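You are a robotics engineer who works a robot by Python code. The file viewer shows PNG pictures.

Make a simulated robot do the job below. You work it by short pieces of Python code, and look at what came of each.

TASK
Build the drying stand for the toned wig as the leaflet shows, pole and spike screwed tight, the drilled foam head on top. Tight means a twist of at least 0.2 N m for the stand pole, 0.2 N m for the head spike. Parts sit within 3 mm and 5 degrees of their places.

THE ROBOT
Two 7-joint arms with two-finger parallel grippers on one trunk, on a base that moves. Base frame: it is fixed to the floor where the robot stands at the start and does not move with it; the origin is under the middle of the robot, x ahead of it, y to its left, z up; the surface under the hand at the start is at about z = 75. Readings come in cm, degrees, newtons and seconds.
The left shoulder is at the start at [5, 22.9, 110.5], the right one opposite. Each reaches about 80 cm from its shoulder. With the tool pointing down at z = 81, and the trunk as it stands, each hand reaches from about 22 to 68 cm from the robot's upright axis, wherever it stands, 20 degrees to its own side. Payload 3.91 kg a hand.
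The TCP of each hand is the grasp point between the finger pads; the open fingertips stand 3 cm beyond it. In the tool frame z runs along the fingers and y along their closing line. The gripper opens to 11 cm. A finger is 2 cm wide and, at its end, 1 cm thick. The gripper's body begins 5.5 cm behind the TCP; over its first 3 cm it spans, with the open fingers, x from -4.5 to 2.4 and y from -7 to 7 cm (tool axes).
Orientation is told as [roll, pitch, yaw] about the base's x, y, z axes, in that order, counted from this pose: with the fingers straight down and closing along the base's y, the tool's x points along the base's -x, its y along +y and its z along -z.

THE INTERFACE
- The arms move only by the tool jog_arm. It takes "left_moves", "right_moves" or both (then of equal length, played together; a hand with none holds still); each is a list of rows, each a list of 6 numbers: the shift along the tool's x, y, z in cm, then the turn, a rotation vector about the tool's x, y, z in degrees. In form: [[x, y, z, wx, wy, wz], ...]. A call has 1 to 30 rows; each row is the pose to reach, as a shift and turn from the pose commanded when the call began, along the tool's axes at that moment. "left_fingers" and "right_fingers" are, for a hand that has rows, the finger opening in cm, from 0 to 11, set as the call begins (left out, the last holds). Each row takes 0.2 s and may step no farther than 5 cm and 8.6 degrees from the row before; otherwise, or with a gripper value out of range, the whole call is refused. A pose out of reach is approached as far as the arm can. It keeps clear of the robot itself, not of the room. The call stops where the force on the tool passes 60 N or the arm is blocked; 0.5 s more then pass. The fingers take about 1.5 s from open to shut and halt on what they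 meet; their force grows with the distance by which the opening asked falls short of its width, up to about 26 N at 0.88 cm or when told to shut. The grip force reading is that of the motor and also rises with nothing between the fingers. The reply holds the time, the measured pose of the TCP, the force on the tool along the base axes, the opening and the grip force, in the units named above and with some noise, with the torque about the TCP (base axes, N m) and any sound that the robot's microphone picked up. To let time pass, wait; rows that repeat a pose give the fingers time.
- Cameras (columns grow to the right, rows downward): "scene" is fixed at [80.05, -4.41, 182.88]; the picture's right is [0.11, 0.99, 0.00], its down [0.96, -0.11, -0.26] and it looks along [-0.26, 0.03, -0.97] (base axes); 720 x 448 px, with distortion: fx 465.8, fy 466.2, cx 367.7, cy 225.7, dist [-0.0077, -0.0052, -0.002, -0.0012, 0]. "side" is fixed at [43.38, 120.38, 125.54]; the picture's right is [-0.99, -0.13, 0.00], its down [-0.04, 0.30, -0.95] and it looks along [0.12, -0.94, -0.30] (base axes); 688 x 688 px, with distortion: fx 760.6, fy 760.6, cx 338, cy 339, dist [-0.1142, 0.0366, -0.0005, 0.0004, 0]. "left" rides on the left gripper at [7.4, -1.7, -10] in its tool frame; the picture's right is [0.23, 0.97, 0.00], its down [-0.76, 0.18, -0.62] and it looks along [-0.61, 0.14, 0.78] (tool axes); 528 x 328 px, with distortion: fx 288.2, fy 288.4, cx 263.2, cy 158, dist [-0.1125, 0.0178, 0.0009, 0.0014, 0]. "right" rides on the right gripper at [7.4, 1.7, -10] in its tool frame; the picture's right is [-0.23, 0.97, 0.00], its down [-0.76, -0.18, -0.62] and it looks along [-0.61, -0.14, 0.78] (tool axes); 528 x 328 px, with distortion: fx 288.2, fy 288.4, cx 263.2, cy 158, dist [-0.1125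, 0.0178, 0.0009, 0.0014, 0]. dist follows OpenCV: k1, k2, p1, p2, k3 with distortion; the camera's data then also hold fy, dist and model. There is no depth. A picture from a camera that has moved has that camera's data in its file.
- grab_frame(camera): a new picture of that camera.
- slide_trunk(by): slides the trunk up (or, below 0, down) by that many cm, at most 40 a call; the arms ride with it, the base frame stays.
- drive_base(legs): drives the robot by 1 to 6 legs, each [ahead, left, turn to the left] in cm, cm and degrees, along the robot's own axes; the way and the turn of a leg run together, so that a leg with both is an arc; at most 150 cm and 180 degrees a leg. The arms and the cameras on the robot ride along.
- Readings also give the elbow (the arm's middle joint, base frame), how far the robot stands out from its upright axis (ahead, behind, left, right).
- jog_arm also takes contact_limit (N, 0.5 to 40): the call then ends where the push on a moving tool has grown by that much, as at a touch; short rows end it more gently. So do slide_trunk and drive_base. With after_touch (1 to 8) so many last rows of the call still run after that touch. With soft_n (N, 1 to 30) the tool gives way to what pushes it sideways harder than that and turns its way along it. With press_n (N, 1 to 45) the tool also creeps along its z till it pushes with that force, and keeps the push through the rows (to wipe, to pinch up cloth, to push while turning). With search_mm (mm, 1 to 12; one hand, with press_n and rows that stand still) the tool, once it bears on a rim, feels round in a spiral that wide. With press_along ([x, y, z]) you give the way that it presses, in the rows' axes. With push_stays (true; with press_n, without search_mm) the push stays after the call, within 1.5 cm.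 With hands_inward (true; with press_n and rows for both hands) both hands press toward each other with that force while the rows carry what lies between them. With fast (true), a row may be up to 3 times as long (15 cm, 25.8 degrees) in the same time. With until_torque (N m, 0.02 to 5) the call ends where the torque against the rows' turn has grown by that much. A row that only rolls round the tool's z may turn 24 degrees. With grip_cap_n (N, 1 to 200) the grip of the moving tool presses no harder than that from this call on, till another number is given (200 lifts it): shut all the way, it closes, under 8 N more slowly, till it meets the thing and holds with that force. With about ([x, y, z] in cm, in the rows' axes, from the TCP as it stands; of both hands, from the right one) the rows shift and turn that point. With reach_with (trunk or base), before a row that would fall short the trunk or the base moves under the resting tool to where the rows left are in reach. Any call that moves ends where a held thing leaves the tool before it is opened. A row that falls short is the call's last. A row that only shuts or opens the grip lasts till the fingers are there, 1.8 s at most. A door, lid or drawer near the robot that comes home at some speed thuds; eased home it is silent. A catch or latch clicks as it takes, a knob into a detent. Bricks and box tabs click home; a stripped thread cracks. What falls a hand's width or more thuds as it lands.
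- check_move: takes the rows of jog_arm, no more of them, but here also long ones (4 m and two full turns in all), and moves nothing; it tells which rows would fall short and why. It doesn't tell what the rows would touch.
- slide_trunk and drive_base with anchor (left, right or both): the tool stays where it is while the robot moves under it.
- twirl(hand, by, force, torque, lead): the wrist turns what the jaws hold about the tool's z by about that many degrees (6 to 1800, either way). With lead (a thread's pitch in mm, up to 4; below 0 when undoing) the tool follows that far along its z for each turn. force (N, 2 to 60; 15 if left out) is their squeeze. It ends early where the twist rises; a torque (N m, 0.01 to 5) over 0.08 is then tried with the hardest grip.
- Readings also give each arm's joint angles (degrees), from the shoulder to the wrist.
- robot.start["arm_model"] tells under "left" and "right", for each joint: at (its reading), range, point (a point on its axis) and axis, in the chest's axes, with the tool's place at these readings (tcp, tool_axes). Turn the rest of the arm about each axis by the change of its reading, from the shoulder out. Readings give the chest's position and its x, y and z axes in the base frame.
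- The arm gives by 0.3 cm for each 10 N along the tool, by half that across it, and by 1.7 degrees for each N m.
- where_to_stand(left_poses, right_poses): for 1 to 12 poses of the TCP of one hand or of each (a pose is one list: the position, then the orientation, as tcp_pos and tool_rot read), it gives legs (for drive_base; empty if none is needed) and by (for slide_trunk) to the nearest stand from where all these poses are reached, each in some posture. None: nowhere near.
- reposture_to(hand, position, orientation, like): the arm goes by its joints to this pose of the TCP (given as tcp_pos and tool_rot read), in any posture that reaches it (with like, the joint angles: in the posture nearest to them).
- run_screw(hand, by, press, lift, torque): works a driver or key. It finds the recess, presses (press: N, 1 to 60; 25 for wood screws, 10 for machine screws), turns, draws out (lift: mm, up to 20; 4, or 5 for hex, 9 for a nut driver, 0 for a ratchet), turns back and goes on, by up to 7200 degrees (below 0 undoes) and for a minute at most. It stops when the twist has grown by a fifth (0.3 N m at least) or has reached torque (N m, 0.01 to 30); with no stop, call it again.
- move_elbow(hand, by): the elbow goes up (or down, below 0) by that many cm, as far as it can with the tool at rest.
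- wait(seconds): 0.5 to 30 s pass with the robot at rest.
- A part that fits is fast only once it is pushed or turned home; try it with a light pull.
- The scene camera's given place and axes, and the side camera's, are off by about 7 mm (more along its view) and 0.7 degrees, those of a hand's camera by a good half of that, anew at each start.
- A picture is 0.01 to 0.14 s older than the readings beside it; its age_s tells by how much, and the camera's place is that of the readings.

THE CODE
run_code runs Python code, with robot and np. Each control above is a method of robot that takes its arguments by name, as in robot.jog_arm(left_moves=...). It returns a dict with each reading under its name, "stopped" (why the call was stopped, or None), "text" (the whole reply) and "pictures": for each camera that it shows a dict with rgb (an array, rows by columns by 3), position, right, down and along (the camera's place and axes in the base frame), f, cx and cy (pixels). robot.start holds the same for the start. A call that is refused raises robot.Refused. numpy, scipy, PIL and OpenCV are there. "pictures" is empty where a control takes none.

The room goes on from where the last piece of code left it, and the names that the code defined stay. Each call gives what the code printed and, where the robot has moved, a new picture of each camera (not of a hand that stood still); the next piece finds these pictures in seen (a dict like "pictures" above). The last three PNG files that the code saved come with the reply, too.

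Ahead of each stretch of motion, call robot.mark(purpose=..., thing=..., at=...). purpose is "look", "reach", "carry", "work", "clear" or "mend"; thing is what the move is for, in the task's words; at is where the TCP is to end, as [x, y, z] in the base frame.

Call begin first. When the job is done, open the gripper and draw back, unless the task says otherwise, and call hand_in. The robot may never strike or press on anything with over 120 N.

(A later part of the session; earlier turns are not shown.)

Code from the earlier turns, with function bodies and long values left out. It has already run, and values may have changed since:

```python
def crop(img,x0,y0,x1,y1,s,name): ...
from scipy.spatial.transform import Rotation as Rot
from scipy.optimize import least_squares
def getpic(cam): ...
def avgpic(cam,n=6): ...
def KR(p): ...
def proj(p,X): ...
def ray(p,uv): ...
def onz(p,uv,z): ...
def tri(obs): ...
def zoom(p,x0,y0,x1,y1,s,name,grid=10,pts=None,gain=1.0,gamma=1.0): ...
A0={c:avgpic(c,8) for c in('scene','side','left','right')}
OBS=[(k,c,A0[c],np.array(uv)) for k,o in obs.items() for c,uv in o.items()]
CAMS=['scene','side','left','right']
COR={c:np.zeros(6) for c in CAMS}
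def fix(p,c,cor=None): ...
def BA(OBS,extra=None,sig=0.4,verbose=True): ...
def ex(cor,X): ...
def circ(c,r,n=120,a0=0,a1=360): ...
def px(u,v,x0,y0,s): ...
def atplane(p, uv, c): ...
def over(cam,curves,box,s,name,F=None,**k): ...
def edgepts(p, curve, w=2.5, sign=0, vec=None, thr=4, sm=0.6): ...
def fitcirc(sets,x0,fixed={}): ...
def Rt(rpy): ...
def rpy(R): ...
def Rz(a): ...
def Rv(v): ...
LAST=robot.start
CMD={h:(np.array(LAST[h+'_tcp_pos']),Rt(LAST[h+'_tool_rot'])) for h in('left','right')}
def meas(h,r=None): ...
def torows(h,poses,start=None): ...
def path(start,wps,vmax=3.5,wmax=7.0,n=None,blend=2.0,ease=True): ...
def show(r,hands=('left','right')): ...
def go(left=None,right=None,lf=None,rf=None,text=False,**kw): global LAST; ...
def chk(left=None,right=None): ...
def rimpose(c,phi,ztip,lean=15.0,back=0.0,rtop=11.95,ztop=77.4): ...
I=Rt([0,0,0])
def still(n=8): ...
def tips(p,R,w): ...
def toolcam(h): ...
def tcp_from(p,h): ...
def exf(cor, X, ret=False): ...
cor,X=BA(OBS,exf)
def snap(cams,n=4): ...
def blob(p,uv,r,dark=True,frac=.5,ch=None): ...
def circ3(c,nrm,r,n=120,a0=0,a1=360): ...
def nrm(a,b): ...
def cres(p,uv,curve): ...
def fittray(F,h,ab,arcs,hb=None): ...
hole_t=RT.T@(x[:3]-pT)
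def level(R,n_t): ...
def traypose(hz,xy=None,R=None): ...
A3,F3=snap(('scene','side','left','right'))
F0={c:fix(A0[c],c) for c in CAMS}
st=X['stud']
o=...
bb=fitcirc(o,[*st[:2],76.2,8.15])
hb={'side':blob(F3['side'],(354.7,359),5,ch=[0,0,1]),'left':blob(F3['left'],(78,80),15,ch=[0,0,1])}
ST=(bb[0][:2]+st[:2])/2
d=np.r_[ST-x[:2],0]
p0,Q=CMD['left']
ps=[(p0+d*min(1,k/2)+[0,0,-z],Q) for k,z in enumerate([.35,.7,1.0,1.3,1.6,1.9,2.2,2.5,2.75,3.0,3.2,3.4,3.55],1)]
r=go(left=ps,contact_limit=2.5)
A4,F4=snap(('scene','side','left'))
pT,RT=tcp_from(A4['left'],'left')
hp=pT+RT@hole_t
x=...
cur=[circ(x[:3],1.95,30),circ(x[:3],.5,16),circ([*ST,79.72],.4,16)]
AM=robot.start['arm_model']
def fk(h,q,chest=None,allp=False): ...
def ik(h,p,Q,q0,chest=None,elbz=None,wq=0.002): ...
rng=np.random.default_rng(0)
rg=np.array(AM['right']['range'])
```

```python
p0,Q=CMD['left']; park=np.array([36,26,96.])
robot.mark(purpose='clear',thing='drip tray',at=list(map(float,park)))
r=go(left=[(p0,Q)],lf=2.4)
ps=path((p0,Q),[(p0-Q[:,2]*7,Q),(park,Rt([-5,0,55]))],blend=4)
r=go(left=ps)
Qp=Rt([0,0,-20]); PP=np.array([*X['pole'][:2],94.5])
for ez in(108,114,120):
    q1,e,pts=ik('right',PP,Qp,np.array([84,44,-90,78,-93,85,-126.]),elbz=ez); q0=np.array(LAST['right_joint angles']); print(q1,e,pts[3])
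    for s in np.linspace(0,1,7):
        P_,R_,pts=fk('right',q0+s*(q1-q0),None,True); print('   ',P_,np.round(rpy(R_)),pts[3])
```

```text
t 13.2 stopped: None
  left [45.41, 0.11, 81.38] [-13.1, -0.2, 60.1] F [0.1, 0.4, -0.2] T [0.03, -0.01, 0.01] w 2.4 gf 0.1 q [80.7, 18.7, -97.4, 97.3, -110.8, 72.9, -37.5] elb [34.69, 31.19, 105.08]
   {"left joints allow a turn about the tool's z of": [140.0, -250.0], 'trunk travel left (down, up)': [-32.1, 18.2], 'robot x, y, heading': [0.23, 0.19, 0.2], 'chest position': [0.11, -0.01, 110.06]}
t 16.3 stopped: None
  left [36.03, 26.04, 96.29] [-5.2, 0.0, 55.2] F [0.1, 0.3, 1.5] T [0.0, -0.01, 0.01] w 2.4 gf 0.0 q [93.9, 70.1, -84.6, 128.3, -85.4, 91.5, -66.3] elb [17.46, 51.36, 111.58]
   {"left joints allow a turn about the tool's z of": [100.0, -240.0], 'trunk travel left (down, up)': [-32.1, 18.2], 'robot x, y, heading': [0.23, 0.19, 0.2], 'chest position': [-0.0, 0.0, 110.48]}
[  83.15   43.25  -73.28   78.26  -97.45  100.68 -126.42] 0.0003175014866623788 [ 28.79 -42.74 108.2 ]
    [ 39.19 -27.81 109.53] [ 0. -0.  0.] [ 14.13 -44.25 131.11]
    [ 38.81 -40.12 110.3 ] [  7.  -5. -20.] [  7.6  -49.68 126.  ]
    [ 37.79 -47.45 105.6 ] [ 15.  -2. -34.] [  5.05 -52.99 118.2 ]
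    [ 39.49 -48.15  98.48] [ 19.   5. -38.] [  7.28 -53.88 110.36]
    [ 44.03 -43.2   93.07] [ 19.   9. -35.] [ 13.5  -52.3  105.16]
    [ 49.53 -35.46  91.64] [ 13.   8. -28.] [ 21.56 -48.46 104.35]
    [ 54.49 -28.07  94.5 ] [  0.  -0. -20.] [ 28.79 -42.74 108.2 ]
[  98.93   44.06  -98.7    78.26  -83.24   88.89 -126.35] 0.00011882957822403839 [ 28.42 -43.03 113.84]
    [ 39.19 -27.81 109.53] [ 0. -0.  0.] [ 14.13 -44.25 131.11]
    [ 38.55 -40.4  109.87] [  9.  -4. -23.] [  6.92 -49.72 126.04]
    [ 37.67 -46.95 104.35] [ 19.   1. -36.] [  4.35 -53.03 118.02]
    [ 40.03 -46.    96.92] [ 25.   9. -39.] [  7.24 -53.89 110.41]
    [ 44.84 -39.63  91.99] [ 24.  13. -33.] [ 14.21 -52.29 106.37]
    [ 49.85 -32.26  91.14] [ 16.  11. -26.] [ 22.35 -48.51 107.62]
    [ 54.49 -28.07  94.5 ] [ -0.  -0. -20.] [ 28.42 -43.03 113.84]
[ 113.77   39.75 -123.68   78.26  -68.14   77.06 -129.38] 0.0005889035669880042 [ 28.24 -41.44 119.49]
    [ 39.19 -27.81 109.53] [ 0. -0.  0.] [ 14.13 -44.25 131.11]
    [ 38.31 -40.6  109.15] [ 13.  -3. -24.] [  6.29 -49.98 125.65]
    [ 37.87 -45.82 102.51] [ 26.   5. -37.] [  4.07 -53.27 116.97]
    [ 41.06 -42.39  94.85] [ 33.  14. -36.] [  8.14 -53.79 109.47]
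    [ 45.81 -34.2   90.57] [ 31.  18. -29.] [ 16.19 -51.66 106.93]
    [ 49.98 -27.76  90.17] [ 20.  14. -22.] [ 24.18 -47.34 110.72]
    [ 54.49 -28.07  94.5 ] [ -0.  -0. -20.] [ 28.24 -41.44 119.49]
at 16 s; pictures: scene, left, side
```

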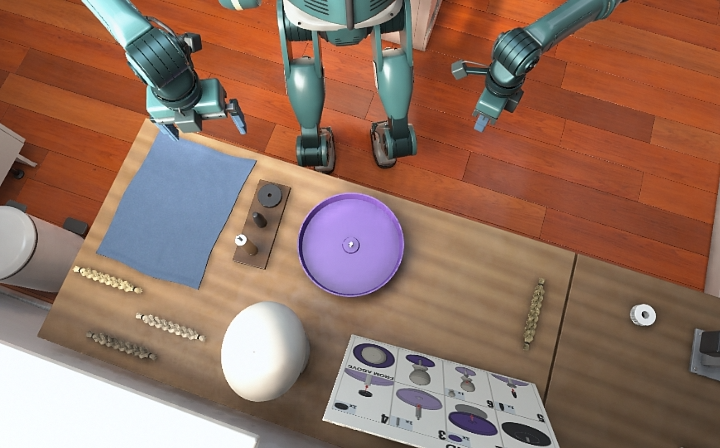

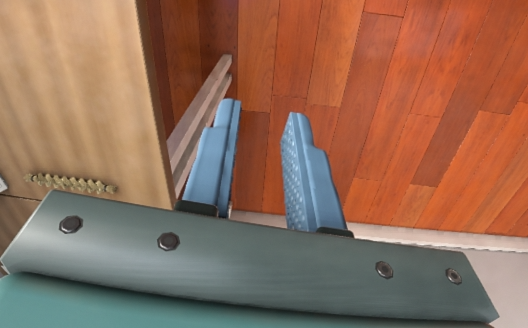

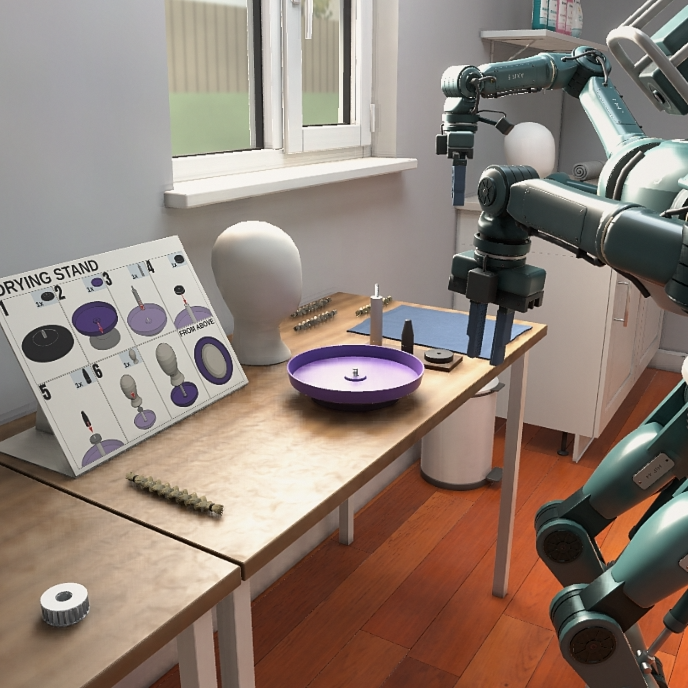

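```python
PP=np.array([*X['pole'][:2],98.5])
q1,e,pts=ik('right',PP,Qp,np.array([84,44,-90,78,-93,85,-126.]),elbz=113); print(q1,e)
robot.mark(purpose='reach',thing='stand pole',at=[float(PP[0]),float(PP[1]),85.6])
r=robot.reposture_to(hand='right',position=[float(v) for v in PP],orientation=[0,0,-20],like=[float(v) for v in q1]); LAST={**LAST,**r}; show(r,['right'])
CMD['right']=(PP,Qp)
A5,F5=snap(('right','side','scene'))
print(tcp_from(A5['right'],'right')[0],rpy(tcp_from(A5['right'],'right')[1]))
def cyl(xy,r,zs,n=40): return [circ([*xy[:2],z],r,n) for z in zs]
cur=cyl(X['pole'],1.22,[75.7,86.77])+cyl(X['pole'],.4,[89.46],12)+cyl(X['spike'],1.22,[75.7,79.8])+cyl(X['spike'],.6,[82.93],12)+cyl(ST,.4,[79.75],12)
over('right',cur,(190,0,350,160),6,'a.png',F=F5); over('right',cur,(350,0,528,200),5,'b.png',F=F5);
```

```text
[  95.77   43.61  -86.23   76.95  -87.67   98.47 -126.35] 0.00016798507902436634
t 20.6 stopped: None
  right [54.51, -28.07, 98.4] [0.0, 0.0, -20.1] F [0.7, 0.4, -0.1] T [-0.01, 0.01, -0.01] w 11.0 gf 0.0 q [92.7, 43.6, -82.3, 77.1, -90.1, 99.8, -126.2] elb [28.98, -42.88, 112.44]
   {'trunk travel left (down, up)': [-32.5, 17.8], 'robot x, y, heading': [0.23, 0.19, 0.2], 'chest position': [0.05, -0.08, 111.05]}
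[ 54.52 -27.99  98.62] [  0.03  -0.09 -20.01]
at 21 s; pictures: scene, right, side, a.png, b.png
```

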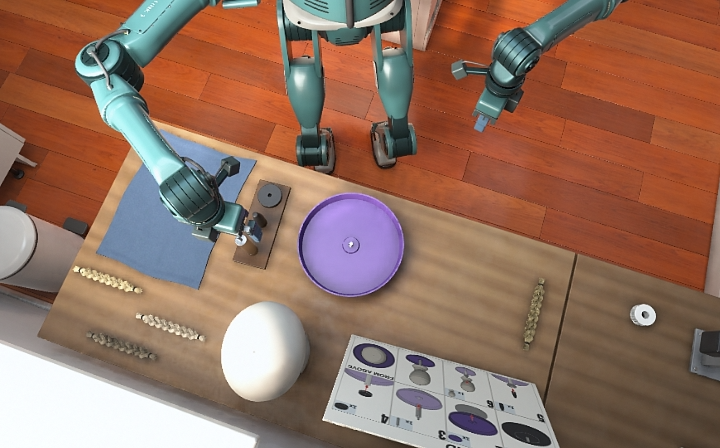

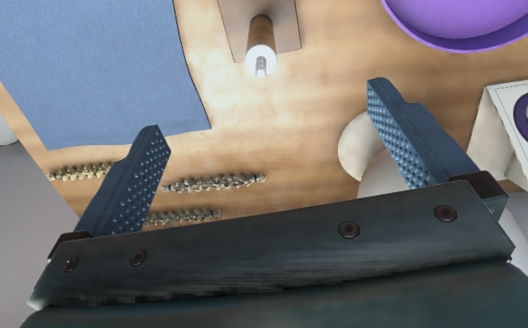

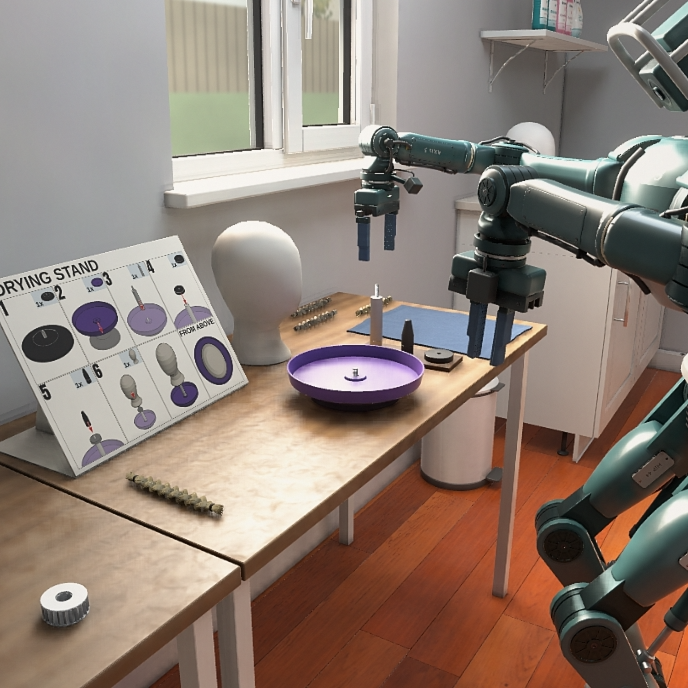

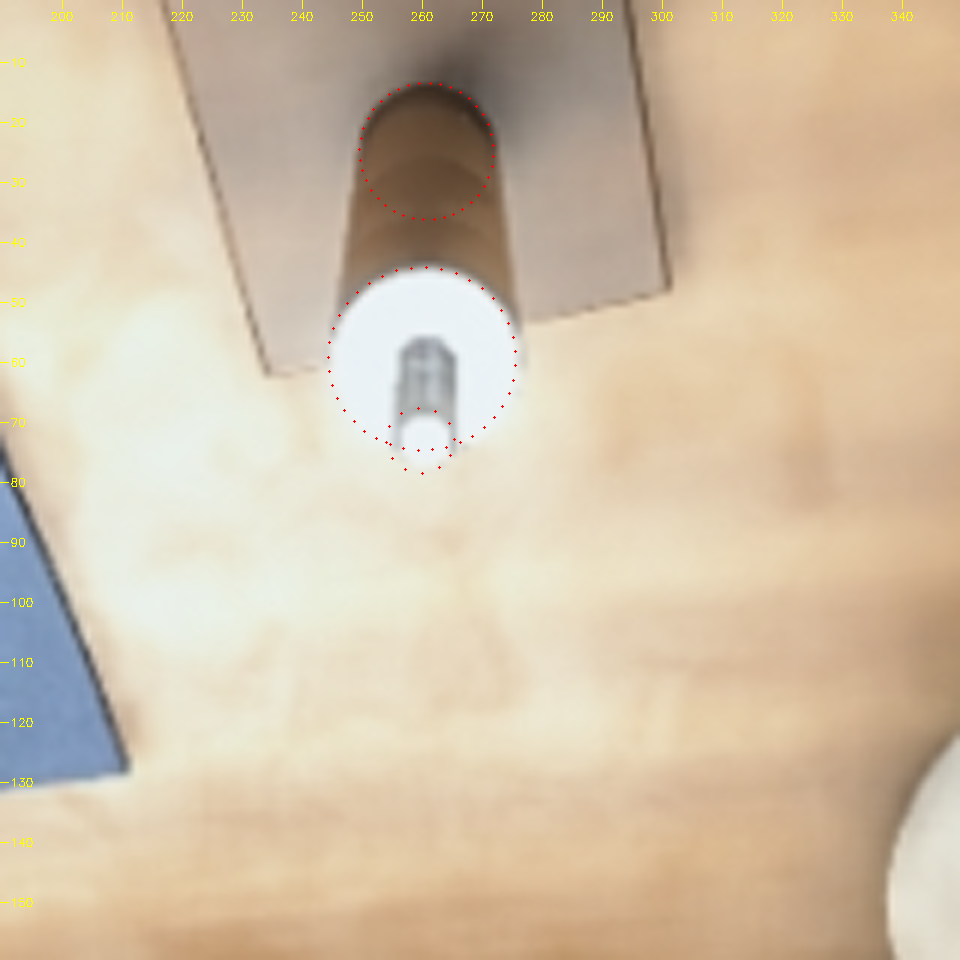

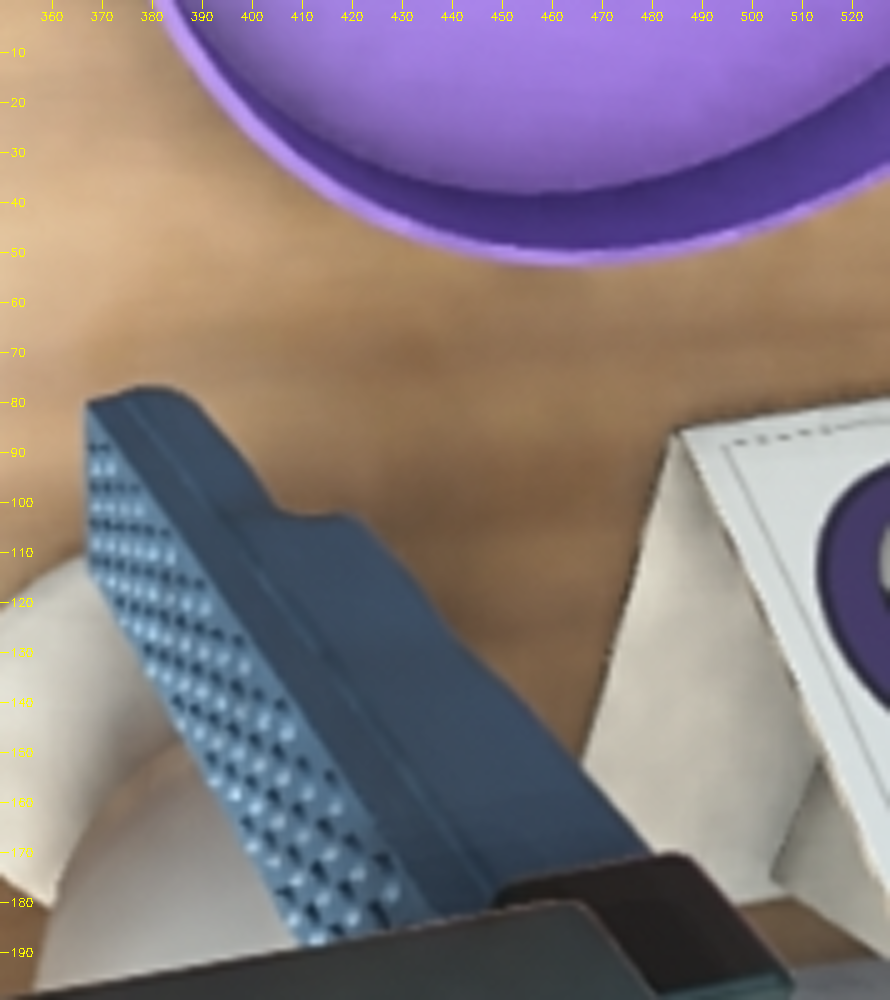

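```python
OBS+= [('pole','right',A5['right'],np.array([260.7,59.3])),('b1','right',A5['right'],np.array([301.3,48.0])),('b4','right',A5['right'],np.array([234.7,62.4])),('l1','right',A5['right'],np.array([485.0,85.6])),('stud','left',A4['left'],np.array([60.2,90.0]))]
cor,X=BA(OBS,exf); COR.update(cor)
PG=np.array([*X['pole'][:2],85.6])
r=go(right=path(CMD['right'],[(PG,Qp)],vmax=3),rf=4.5)
A6,F6=snap(('right','side'))
print(tcp_from(A6['right'],'right')[0],rpy(tcp_from(A6['right'],'right')[1]))
cur=cyl(X['pole'],1.22,[X['b1'][2],X['pole'][2]])+cyl(X['pole'],.4,[X['pstud'][2]],12)
over('right',cur,(190,30,350,230),5,'a.png',F=F6); over('side',cur,(350,255,410,355),10,'b.png',F=F6);
```

```text
scene [ 0.19 -0.03 -0.59  0.1  -0.3  -0.11] [0.27 0.31 0.19 0.17 0.14 0.09]
side [-0.08  0.05 -0.38  0.04 -0.13  0.01] [0.27 0.29 0.35 0.13 0.11 0.12]
left [ 0.06 -0.34 -0.12  0.06 -0.19  0.22] [0.03 0.04 0.08 0.08 0.07 0.08]
right [ 0.09 -0.14 -0.31  0.24 -0.26  0.01] [0.03 0.05 0.08 0.1  0.08 0.1 ]
b1 [ 59.19 -25.55  75.77] [0.07 0.05 0.14] res 0.36
b2 [ 39.67 -18.13  75.77] [0.09 0.11 0.14] res 0.59
b3 [ 36.87 -25.41  75.78] [0.09 0.11 0.14] res 0.07
b4 [ 56.39 -32.95  75.79] [0.07 0.06 0.15] res 0.68
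disc [ 41.64 -23.1   77.07] [0.07 0.06 0.15] res 0.11
knob [79.9  59.9  76.77] [0.14 0.15 0.14] res 0.19
l1 [76.33 -6.93 75.37] [0.09 0.06 0.13] res 0.19
l2 [ 90.34 -12.58 101.49] [0.12 0.11 0.15] res 0.17
l3 [91.69 32.26 75.39] [0.16 0.08 0.13] res 0.23
plate [84.35 71.59 75.36] [0.18 0.27 0.25] res 0.0
pole [ 54.53 -28.    86.82] [0.06 0.04 0.14] res 0.32
pstud [ 54.53 -28.01  89.54] [0.06 0.04 0.13] res 0.23
spike [ 48.02 -25.57  83.  ] [0.07 0.06 0.14] res 0.07
stud [56.41 -4.88 79.86] [0.07 0.04 0.1 ] res 0.47
tray [66.86 20.93 75.59] [0.09 0.04 0.12] res 0.31
t 22.5 stopped: None
  right [54.49, -27.97, 85.61] [0.0, 0.0, -20.1] F [0.2, -0.1, -0.1] T [0.0, -0.01, 0.01] w 4.49 gf 0.0 q [80.1, 43.4, -85.9, 76.8, -96.3, 85.6, -126.6] elb [28.4, -42.64, 107.2]
   {"right joints allow a turn about the tool's z of": [300.0, -40.0], 'trunk travel left (down, up)': [-33.0, 17.3], 'robot x, y, heading': [0.23, 0.19, 0.2], 'chest position': [0.05, -0.08, 111.06]}
[ 54.5  -27.8   85.51] [  0.06   0.01 -19.97]
at 22 s; pictures: scene, right, side, a.png, b.png
```

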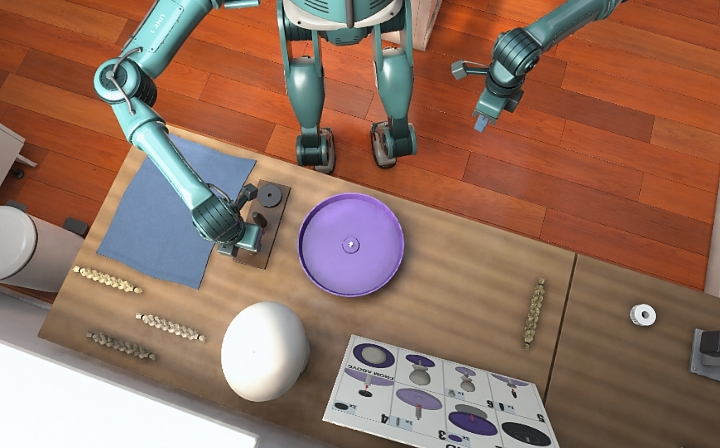

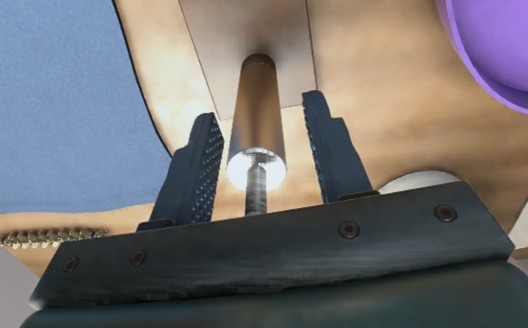

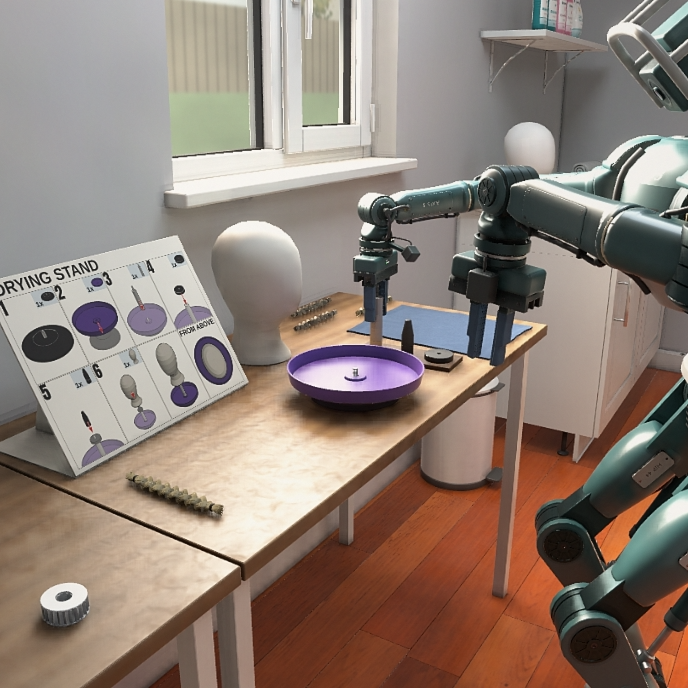

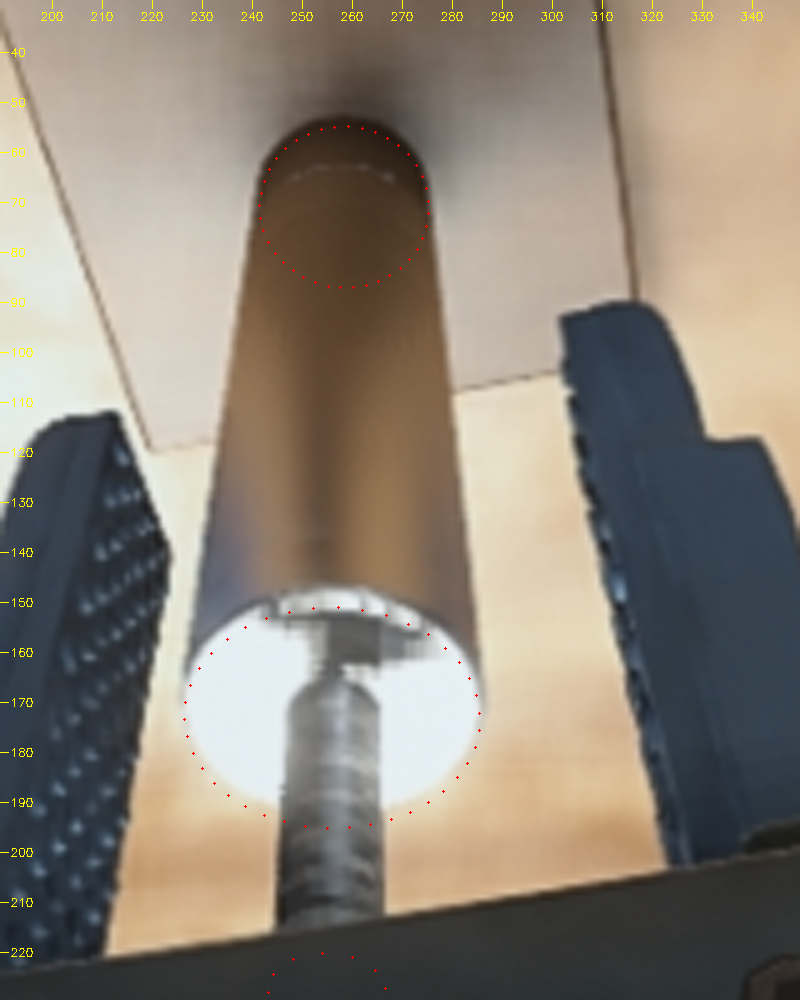

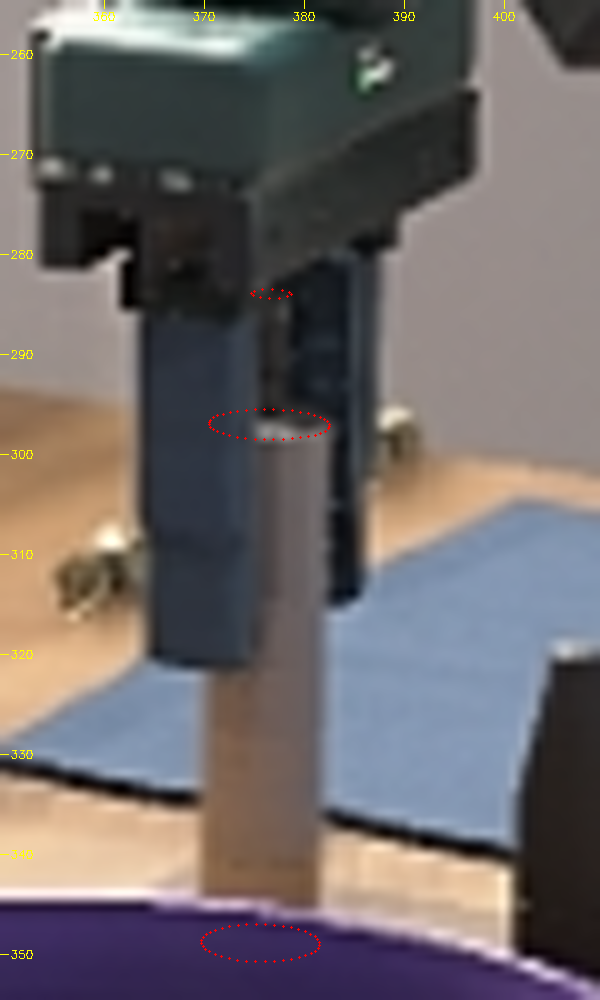

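```python
def sil(p,c,ax,r,s0,s1,n=25):
    # the two silhouette lines of a cylinder
    out=[]; ax=np.array(ax,float); v=p['position']-c; v=v-ax*(v@ax); D=np.linalg.norm(v); v/=D; w=np.cross(ax,v)
    for sg in(1,-1):
        o=r*(v*r/D+sg*w*np.sqrt(1-(r/D)**2)); out.append(np.array([c+o+ax*s for s in np.linspace(s0,s1,n)]))
    return out
def lres(p,uv,line):
    uv=uv[~np.isnan(uv[:,0])]; c=proj(p,line); d=uv[:,None]-c[None]; i=np.clip(np.argmin((d**2).sum(2),1),1,len(c)-2)
    t=c[i+1]-c[i-1]; t/=np.linalg.norm(t,axis=1,keepdims=True); dd=uv-c[i]
    return dd[:,0]*t[:,1]-dd[:,1]*t[:,0]
def az(p,c): v=p['position'][:2]-np.array(c[:2]); return np.degrees(np.arctan2(v[1],v[0]))
F5={c:fix(A5[c],c) for c in A5}; F0={c:fix(A0[c],c) for c in CAMS}
def fitpole(views,x):
    x=np.array(x,float)  # x,y,zbot,ztop,r
    for w in(5,2.5):
        S_=[]
        for p,ww,what in views:
            a=az(p,x)
            if 'b' in what: S_.append((p,'b',edgepts(p,circ([x[0],x[1],x[2]],x[4],25,a-65,a+65),w=w*ww)))
            if 't' in what: S_.append((p,'t',edgepts(p,circ([x[0],x[1],x[3]],x[4],25,a-65,a+65),w=w*ww)))
            if 'T' in what: S_.append((p,'t',np.vstack([edgepts(p,circ([x[0],x[1],x[3]],x[4],12,a+k*100,a+k*150),w=w*ww) for k in(1,-1)])))
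            if 's' in what:
                for j,l in enumerate(sil(p,np.r_[x[:2],0],[0,0,1],x[4],x[2]+1,x[3]-.5)): S_.append((p,j,edgepts(p,l,w=w*ww)))
        def f(x,sep=False):
            r=[]
            for p,k,uv in S_:
                if k in(0,1): r.append(lres(p,uv,sil(p,np.r_[x[:2],0],[0,0,1],x[4],x[2],x[3],60)[k]))
                else: r.append(cres(p,uv,circ([x[0],x[1],x[2] if k=='b' else x[3]],x[4],180)))
            return r if sep else np.concatenate(r)
        x=least_squares(f,x,loss='soft_l1',f_scale=.3).x
    print(x,[(k,len(r),round(float(np.median(r)),2)) for (p,k,uv),r in zip(S_,f(x,True)) if len(r)]); return x
x0=[*X['pole'][:2],75.77,86.8,1.24]
xp=fitpole([(F6['right'],1,'btTs')],x0)
xp=fitpole([(F6['right'],1,'btTs'),(F5['right'],.6,'bts'),(F0['right'],.5,'bts'),(F0['side'],.4,'bts')],x0)
pT,RT=tcp_from(A6['right'],'right'); print(RT.T@(np.r_[xp[:2],pT[2]]-pT))
for sx,sy,uv in[(1,1,(301.6,92.6)),(1,-1,(213.0,111.8)),(-1,-1,(224,141))]:
    print(uv,proj(fix(toolcam('right'),'right'),[sx*.966,sy*(2.25+.069),3]))
```

```text
[ 159.76 -101.52 -250.97  -58.63   21.4 ] [('b', 25, -0.01), ('t', 25, 0.39), ('t', 24, 0.22), (0, 25, -0.37), (1, 25, 0.32)]
[ 54.55 -28.03  75.95  86.64   1.24] [('b', 12, -2.03), ('t', 17, -0.13), ('t', 24, 0.25), (0, 25, -0.65), (1, 25, 0.5), ('b', 25, 0.1), ('t', 25, 0.9), (0, 24, -0.06), (1, 23, 0.04), ('b', 25, 0.13), ('t', 25, 1.0), (0, 24, 0.11), (1, 24, -0.23), ('b', 25, 0.04), ('t', 20, 0.82), (0, 23, 0.05), (1, 24, -0.13)]
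[-0.13 -0.2  -0.  ]
(301.6, 92.6) [[301.    92.47]]
(213.0, 111.8) [[212.74 111.06]]
(224, 141) [[223.98 140.51]]
at 22 s; pictures: none, as the robot has not moved
```

```python
p0,Q=CMD['right']; p1=p0+Q@np.array([0,-0.17,0])
r=go(right=[(p1,Q)]*2,rf=0)
A7,F7=snap(('right',))
pT,RT=tcp_from(A7['right'],'right'); print(pT,rpy(RT))
cur=cyl(pT,1.24,[X['b1'][2],86.75])
over('right',cur,(190,30,350,230),5,'a.png',F=F7);
for yaw in(-20,0,10,20):
    q,e,pts=ik('right',np.r_[ST,90],Rt([0,0,yaw]),np.array(LAST['right_joint angles']),elbz=109); print(yaw,q,e,pts[3])
```

```text
t 23.4 stopped: None
  right [54.6, -28.12, 85.7] [0.0, -0.1, -20.0] F [-0.3, 0.5, -0.4] T [-0.02, 0.0, 0.01] w 2.44 gf 26.0 q [80.1, 43.7, -85.8, 76.9, -96.3, 85.7, -126.8] elb [28.58, -42.83, 107.21]
   {"right joints allow a turn about the tool's z of": [300.0, -40.0], 'trunk travel left (down, up)': [-33.0, 17.3], 'robot x, y, heading': [0.23, 0.19, 0.2], 'chest position': [0.05, -0.08, 111.06]}
[ 54.56 -28.15  85.63] [  0.13  -0.01 -20.04]
-20 [  85.94   10.89  -86.68   61.74  -94.74   90.34 -109.27] 0.0005464754092460373 [ 35.8  -26.87 108.98]
0 [  85.95   10.89  -86.7    61.74  -94.72   90.33 -129.27] 0.0006805139134194543 [ 35.8  -26.87 108.99]
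10 [  85.95   10.89  -86.71   61.74  -94.71   90.33 -139.28] 0.0007763530272130234 [ 35.8  -26.87 108.99]
20 [  85.96   10.89  -86.72   61.73  -94.7    90.32 -149.28] 0.000883530413455146 [ 35.8  -26.87 108.99]
at 23 s; pictures: scene, right, side, a.png
```

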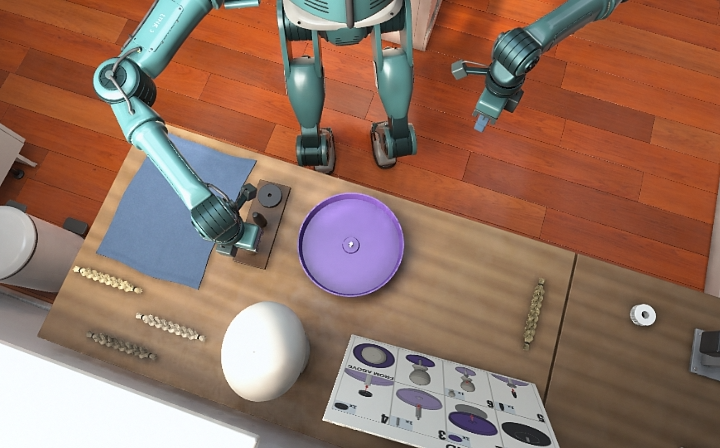

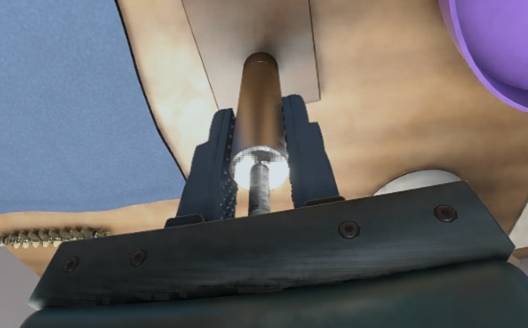

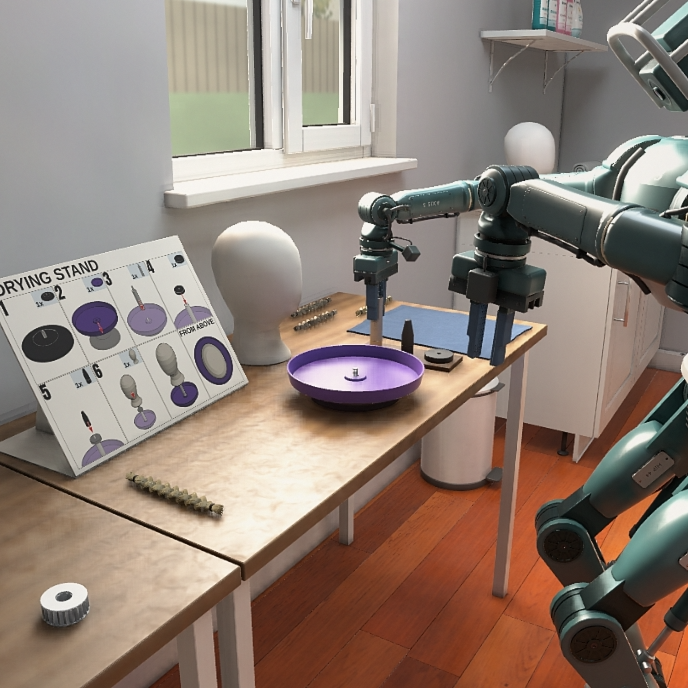

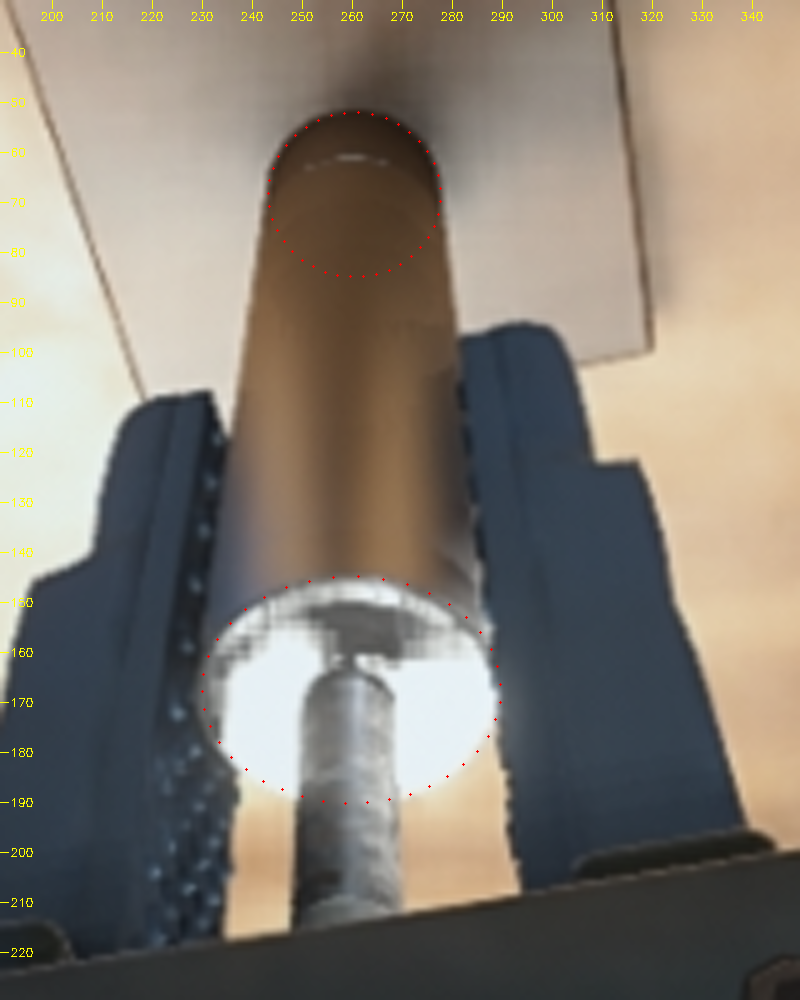

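```python
ST=np.array([56.39,-4.89]); Qs=Rt([0,0,10]); p0,Q=CMD['right']
robot.mark(purpose='carry',thing='stand pole',at=[*map(float,ST),89.5])
ps=path((p0,Q),[(p0+[0,0,7.6],Q),(np.r_[ST+[-.1,-1],93.0],Qs),(np.r_[ST,90.9],Qs)],vmax=2.8,blend=2.2)
print(np.array([p for p,_ in ps]))
r=go(right=ps)
A8,F8=snap(('right','side','scene'))
pT,RT=tcp_from(A8['right'],'right'); print(pT,rpy(RT)); bot=pT+RT[:,2]*9.86; print(bot)
cur=cyl(bot,1.24,[bot[2]])+cyl(pT,1.24,[pT[2]+1.12])+cyl(ST,.45,[79.86,78.38],16)+cyl(ST,1.95,[78.38])
over('right',cur,(200,10,330,200),5,'a.png',F=F8); over('side',cur,(325,305,385,390),11,'b.png',F=F8);
```

```text
[[ 54.47 -28.16  86.09]
 [ 54.47 -28.16  87.54]
 [ 54.47 -28.16  89.93]
 [ 54.49 -27.97  92.36]
 [ 54.64 -26.18  93.17]
 [ 54.85 -23.58  93.16]
 [ 55.06 -20.96  93.14]
 [ 55.27 -18.35  93.11]
 [ 55.49 -15.73  93.09]
 [ 55.7  -13.12  93.06]
 [ 55.91 -10.5   93.04]
 [ 56.13  -7.89  93.  ]
 [ 56.3   -5.88  92.41]
 [ 56.37  -5.11  91.32]
 [ 56.39  -4.89  90.9 ]]
t 26.8 stopped: None
  right [56.42, -4.9, 91.02] [0.2, 0.0, 10.0] F [-0.4, 0.0, -1.5] T [-0.02, 0.0, 0.0] w 2.44 gf 25.9 q [86.2, 10.8, -85.2, 61.5, -95.0, 91.7, -139.5] elb [35.68, -26.81, 109.1]
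   {"right joints allow a turn about the tool's z of": [310.0, -30.0], 'trunk travel left (down, up)': [-33.0, 17.3], 'robot x, y, heading': [0.23, 0.19, 0.2], 'chest position': [0.07, -0.09, 111.06]}
[56.39 -4.75 91.08] [ 0.24 -0.08  9.97]
[56.4  -4.7  81.22]
at 27 s; pictures: scene, right, side, a.png, b.png
```

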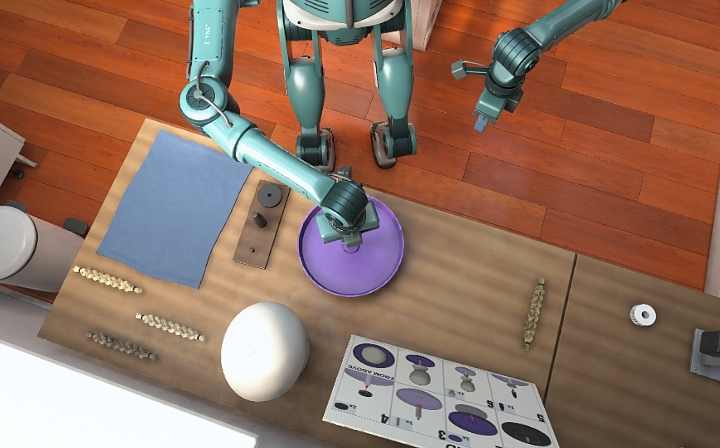

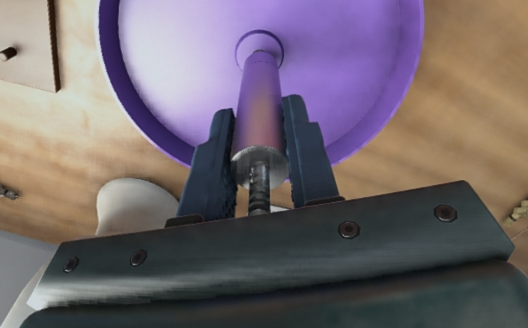

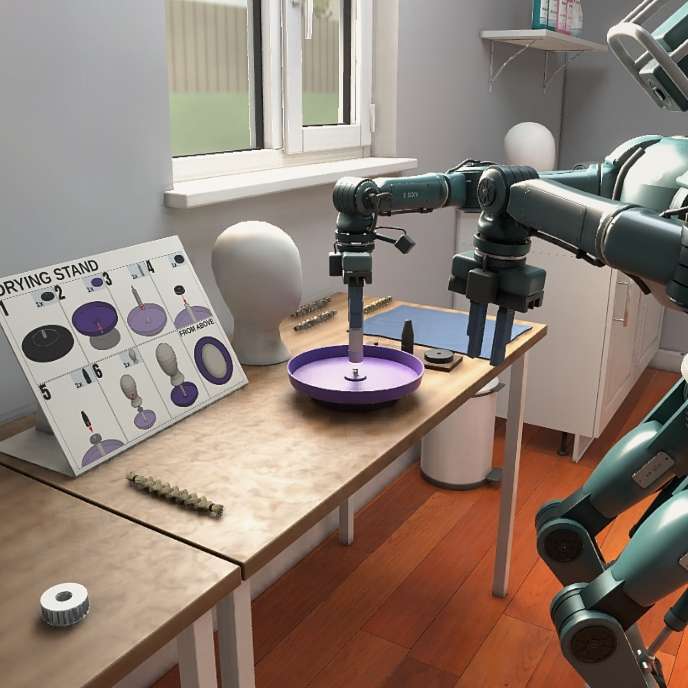

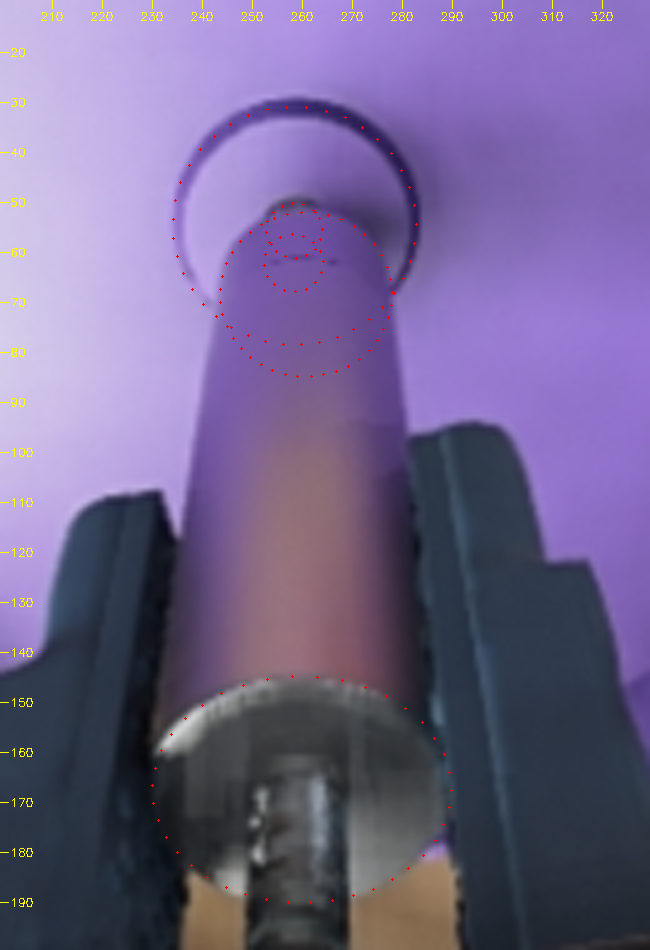

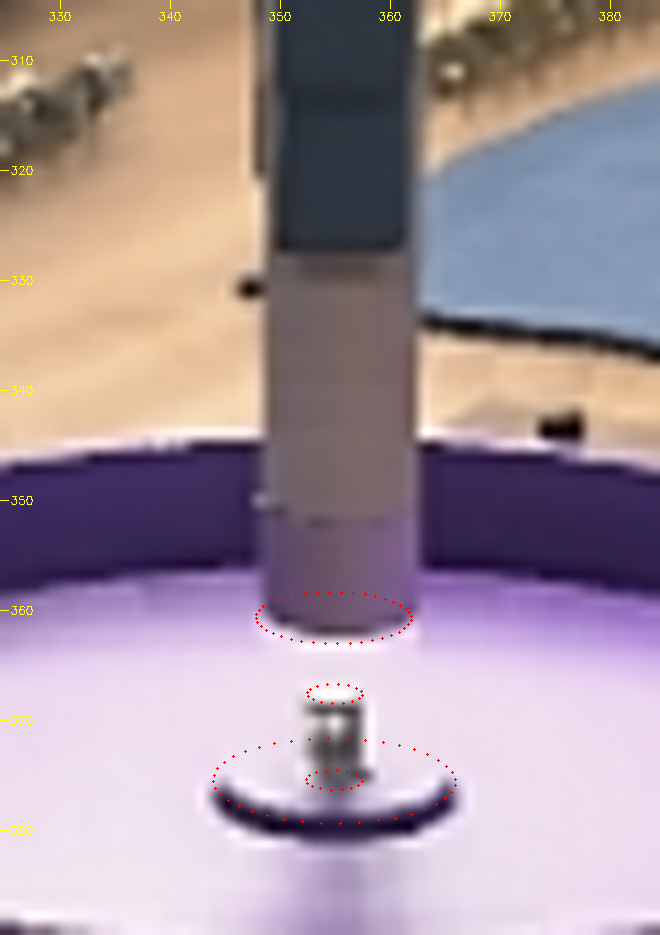

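```python
p0,Q=CMD['right']; d=np.array([0.07,-0.07,0])
ps=[(p0+d+[0,0,-z],Q) for z in(.3,.6,.85,1.05,1.25,1.45,1.65,1.85,2.05,2.25,2.45)]
r=go(right=ps,contact_limit=3)
A9,F9=snap(('right','side'))
pT,RT=tcp_from(A9['right'],'right'); print(pT,rpy(RT)); bot=pT+RT[:,2]*9.86; print(bot)
cur=cyl(bot,1.24,[bot[2]])+cyl(ST,1.95,[78.38])
over('right',cur,(200,10,330,130),6,'a.png',F=F9); over('side',cur,(325,330,385,390),11,'b.png',F=F9);
```

```text
t 29.5 stopped: stopped in row 11 (right hand): the force on the tool changed by as much as was asked; the commanded pose now lies on the row's line, as far along as the tool got
  right [56.39, -4.83, 88.81] [0.1, 0.0, 10.0] F [-0.3, 2.5, -2.4] T [-0.02, -0.02, -0.02] w 2.44 gf 26.4 q [84.4, 10.7, -86.1, 60.9, -96.1, 89.7, -139.8] elb [35.73, -26.65, 108.16]
   {"right joints allow a turn about the tool's z of": [310.0, -30.0], 'trunk travel left (down, up)': [-33.0, 17.3], 'robot x, y, heading': [0.23, 0.19, 0.2], 'chest position': [0.07, -0.06, 111.05], 'stopped in row 11 (right hand)': "the force on the tool changed by as much as was asked; the commanded pose now lies on the row's line, as far along as the tool got"}
[56.37 -4.87 89.03] [ 0.1  -0.03 10.02]
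[56.37 -4.85 79.17]
at 29 s; pictures: scene, right, side, a.png, b.png
```

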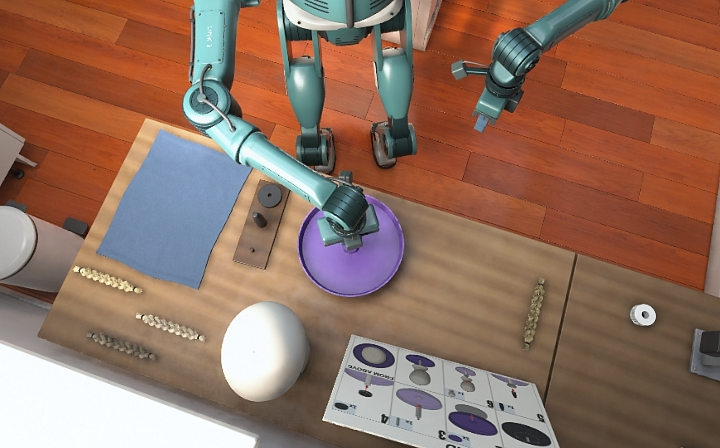

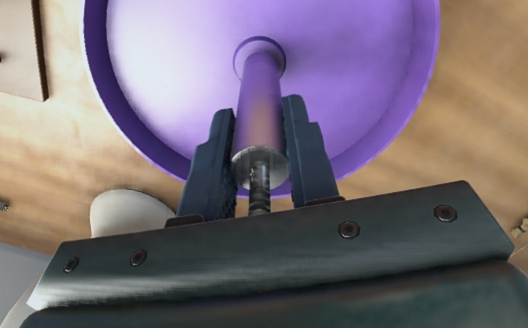

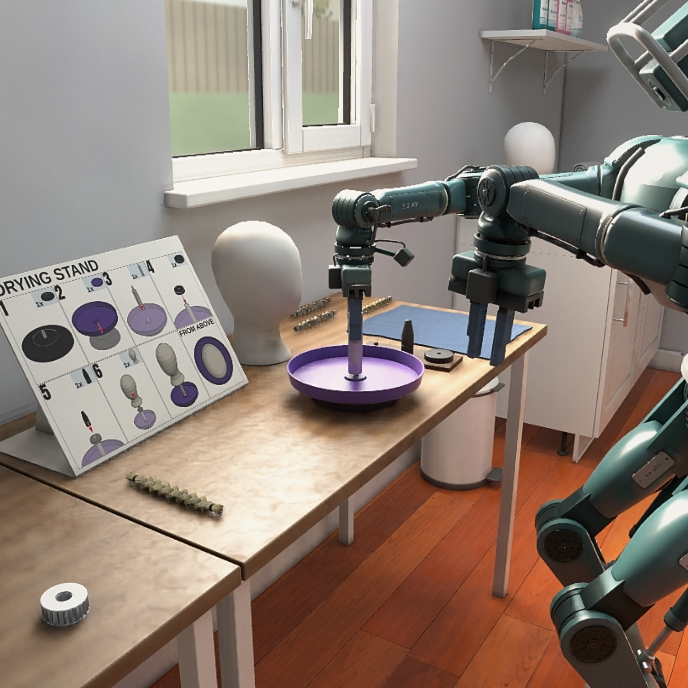

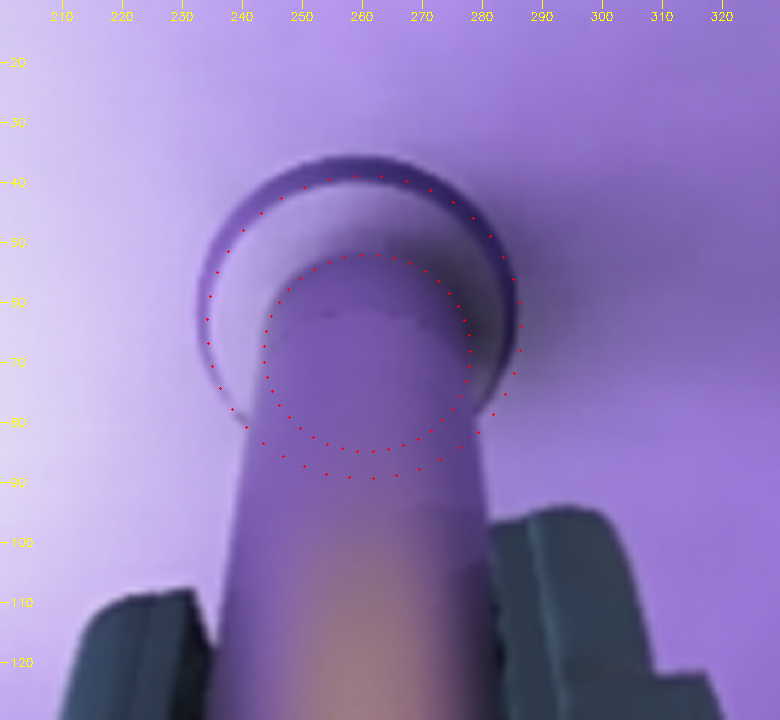

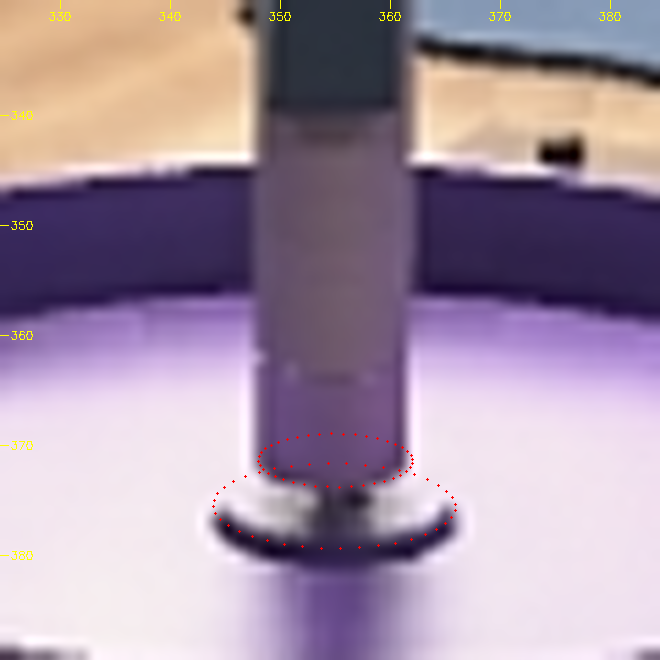

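```python
robot.mark(purpose='work',thing='stand pole',at=[*map(float,ST),88.25])
def spin(h,deg,step=20,**kw):
    global LAST
    n=int(np.ceil(abs(deg)/step)); rows=[[0,0,0,0,0,float(deg*k/n)] for k in range(1,n+1)]
    r=robot.jog_arm(**{h+'_moves':rows},**kw); LAST={**LAST,**r}; CMD[h]=meas(h); show(r,[h]); return r
r=spin('right',280,press_n=4,until_torque=0.15)
A10,F10=snap(('right','side'))
pT,RT=tcp_from(A10['right'],'right'); print(pT,rpy(RT)); bot=pT+RT[:,2]*9.86; print(bot)
cur=cyl(bot,1.24,[bot[2]])+cyl(ST,1.95,[78.38])
over('right',cur,(200,10,330,130),6,'a.png',F=F10); over('side',cur,(325,330,385,390),11,'b.png',F=F10);
```

```text
t 32.8 stopped: None
  right [56.33, -4.71, 88.61] [0.1, -0.1, 89.9] F [-3.3, 3.3, -0.2] T [0.01, -0.02, 0.02] w 2.44 gf 25.7 q [79.5, 9.9, -77.1, 61.0, -104.3, 94.5, 139.5] elb [35.17, -26.45, 105.81]
   {"right joints allow a turn about the tool's z of": [30.0, -310.0], 'trunk travel left (down, up)': [-33.0, 17.3], 'robot x, y, heading': [0.23, 0.19, 0.2], 'chest position': [0.02, -0.04, 111.05]}
[56.23 -4.52 88.8 ] [-0.03 -0.12 89.95]
[56.24 -4.5  78.94]
at 33 s; pictures: scene, right, side, a.png, b.png
```

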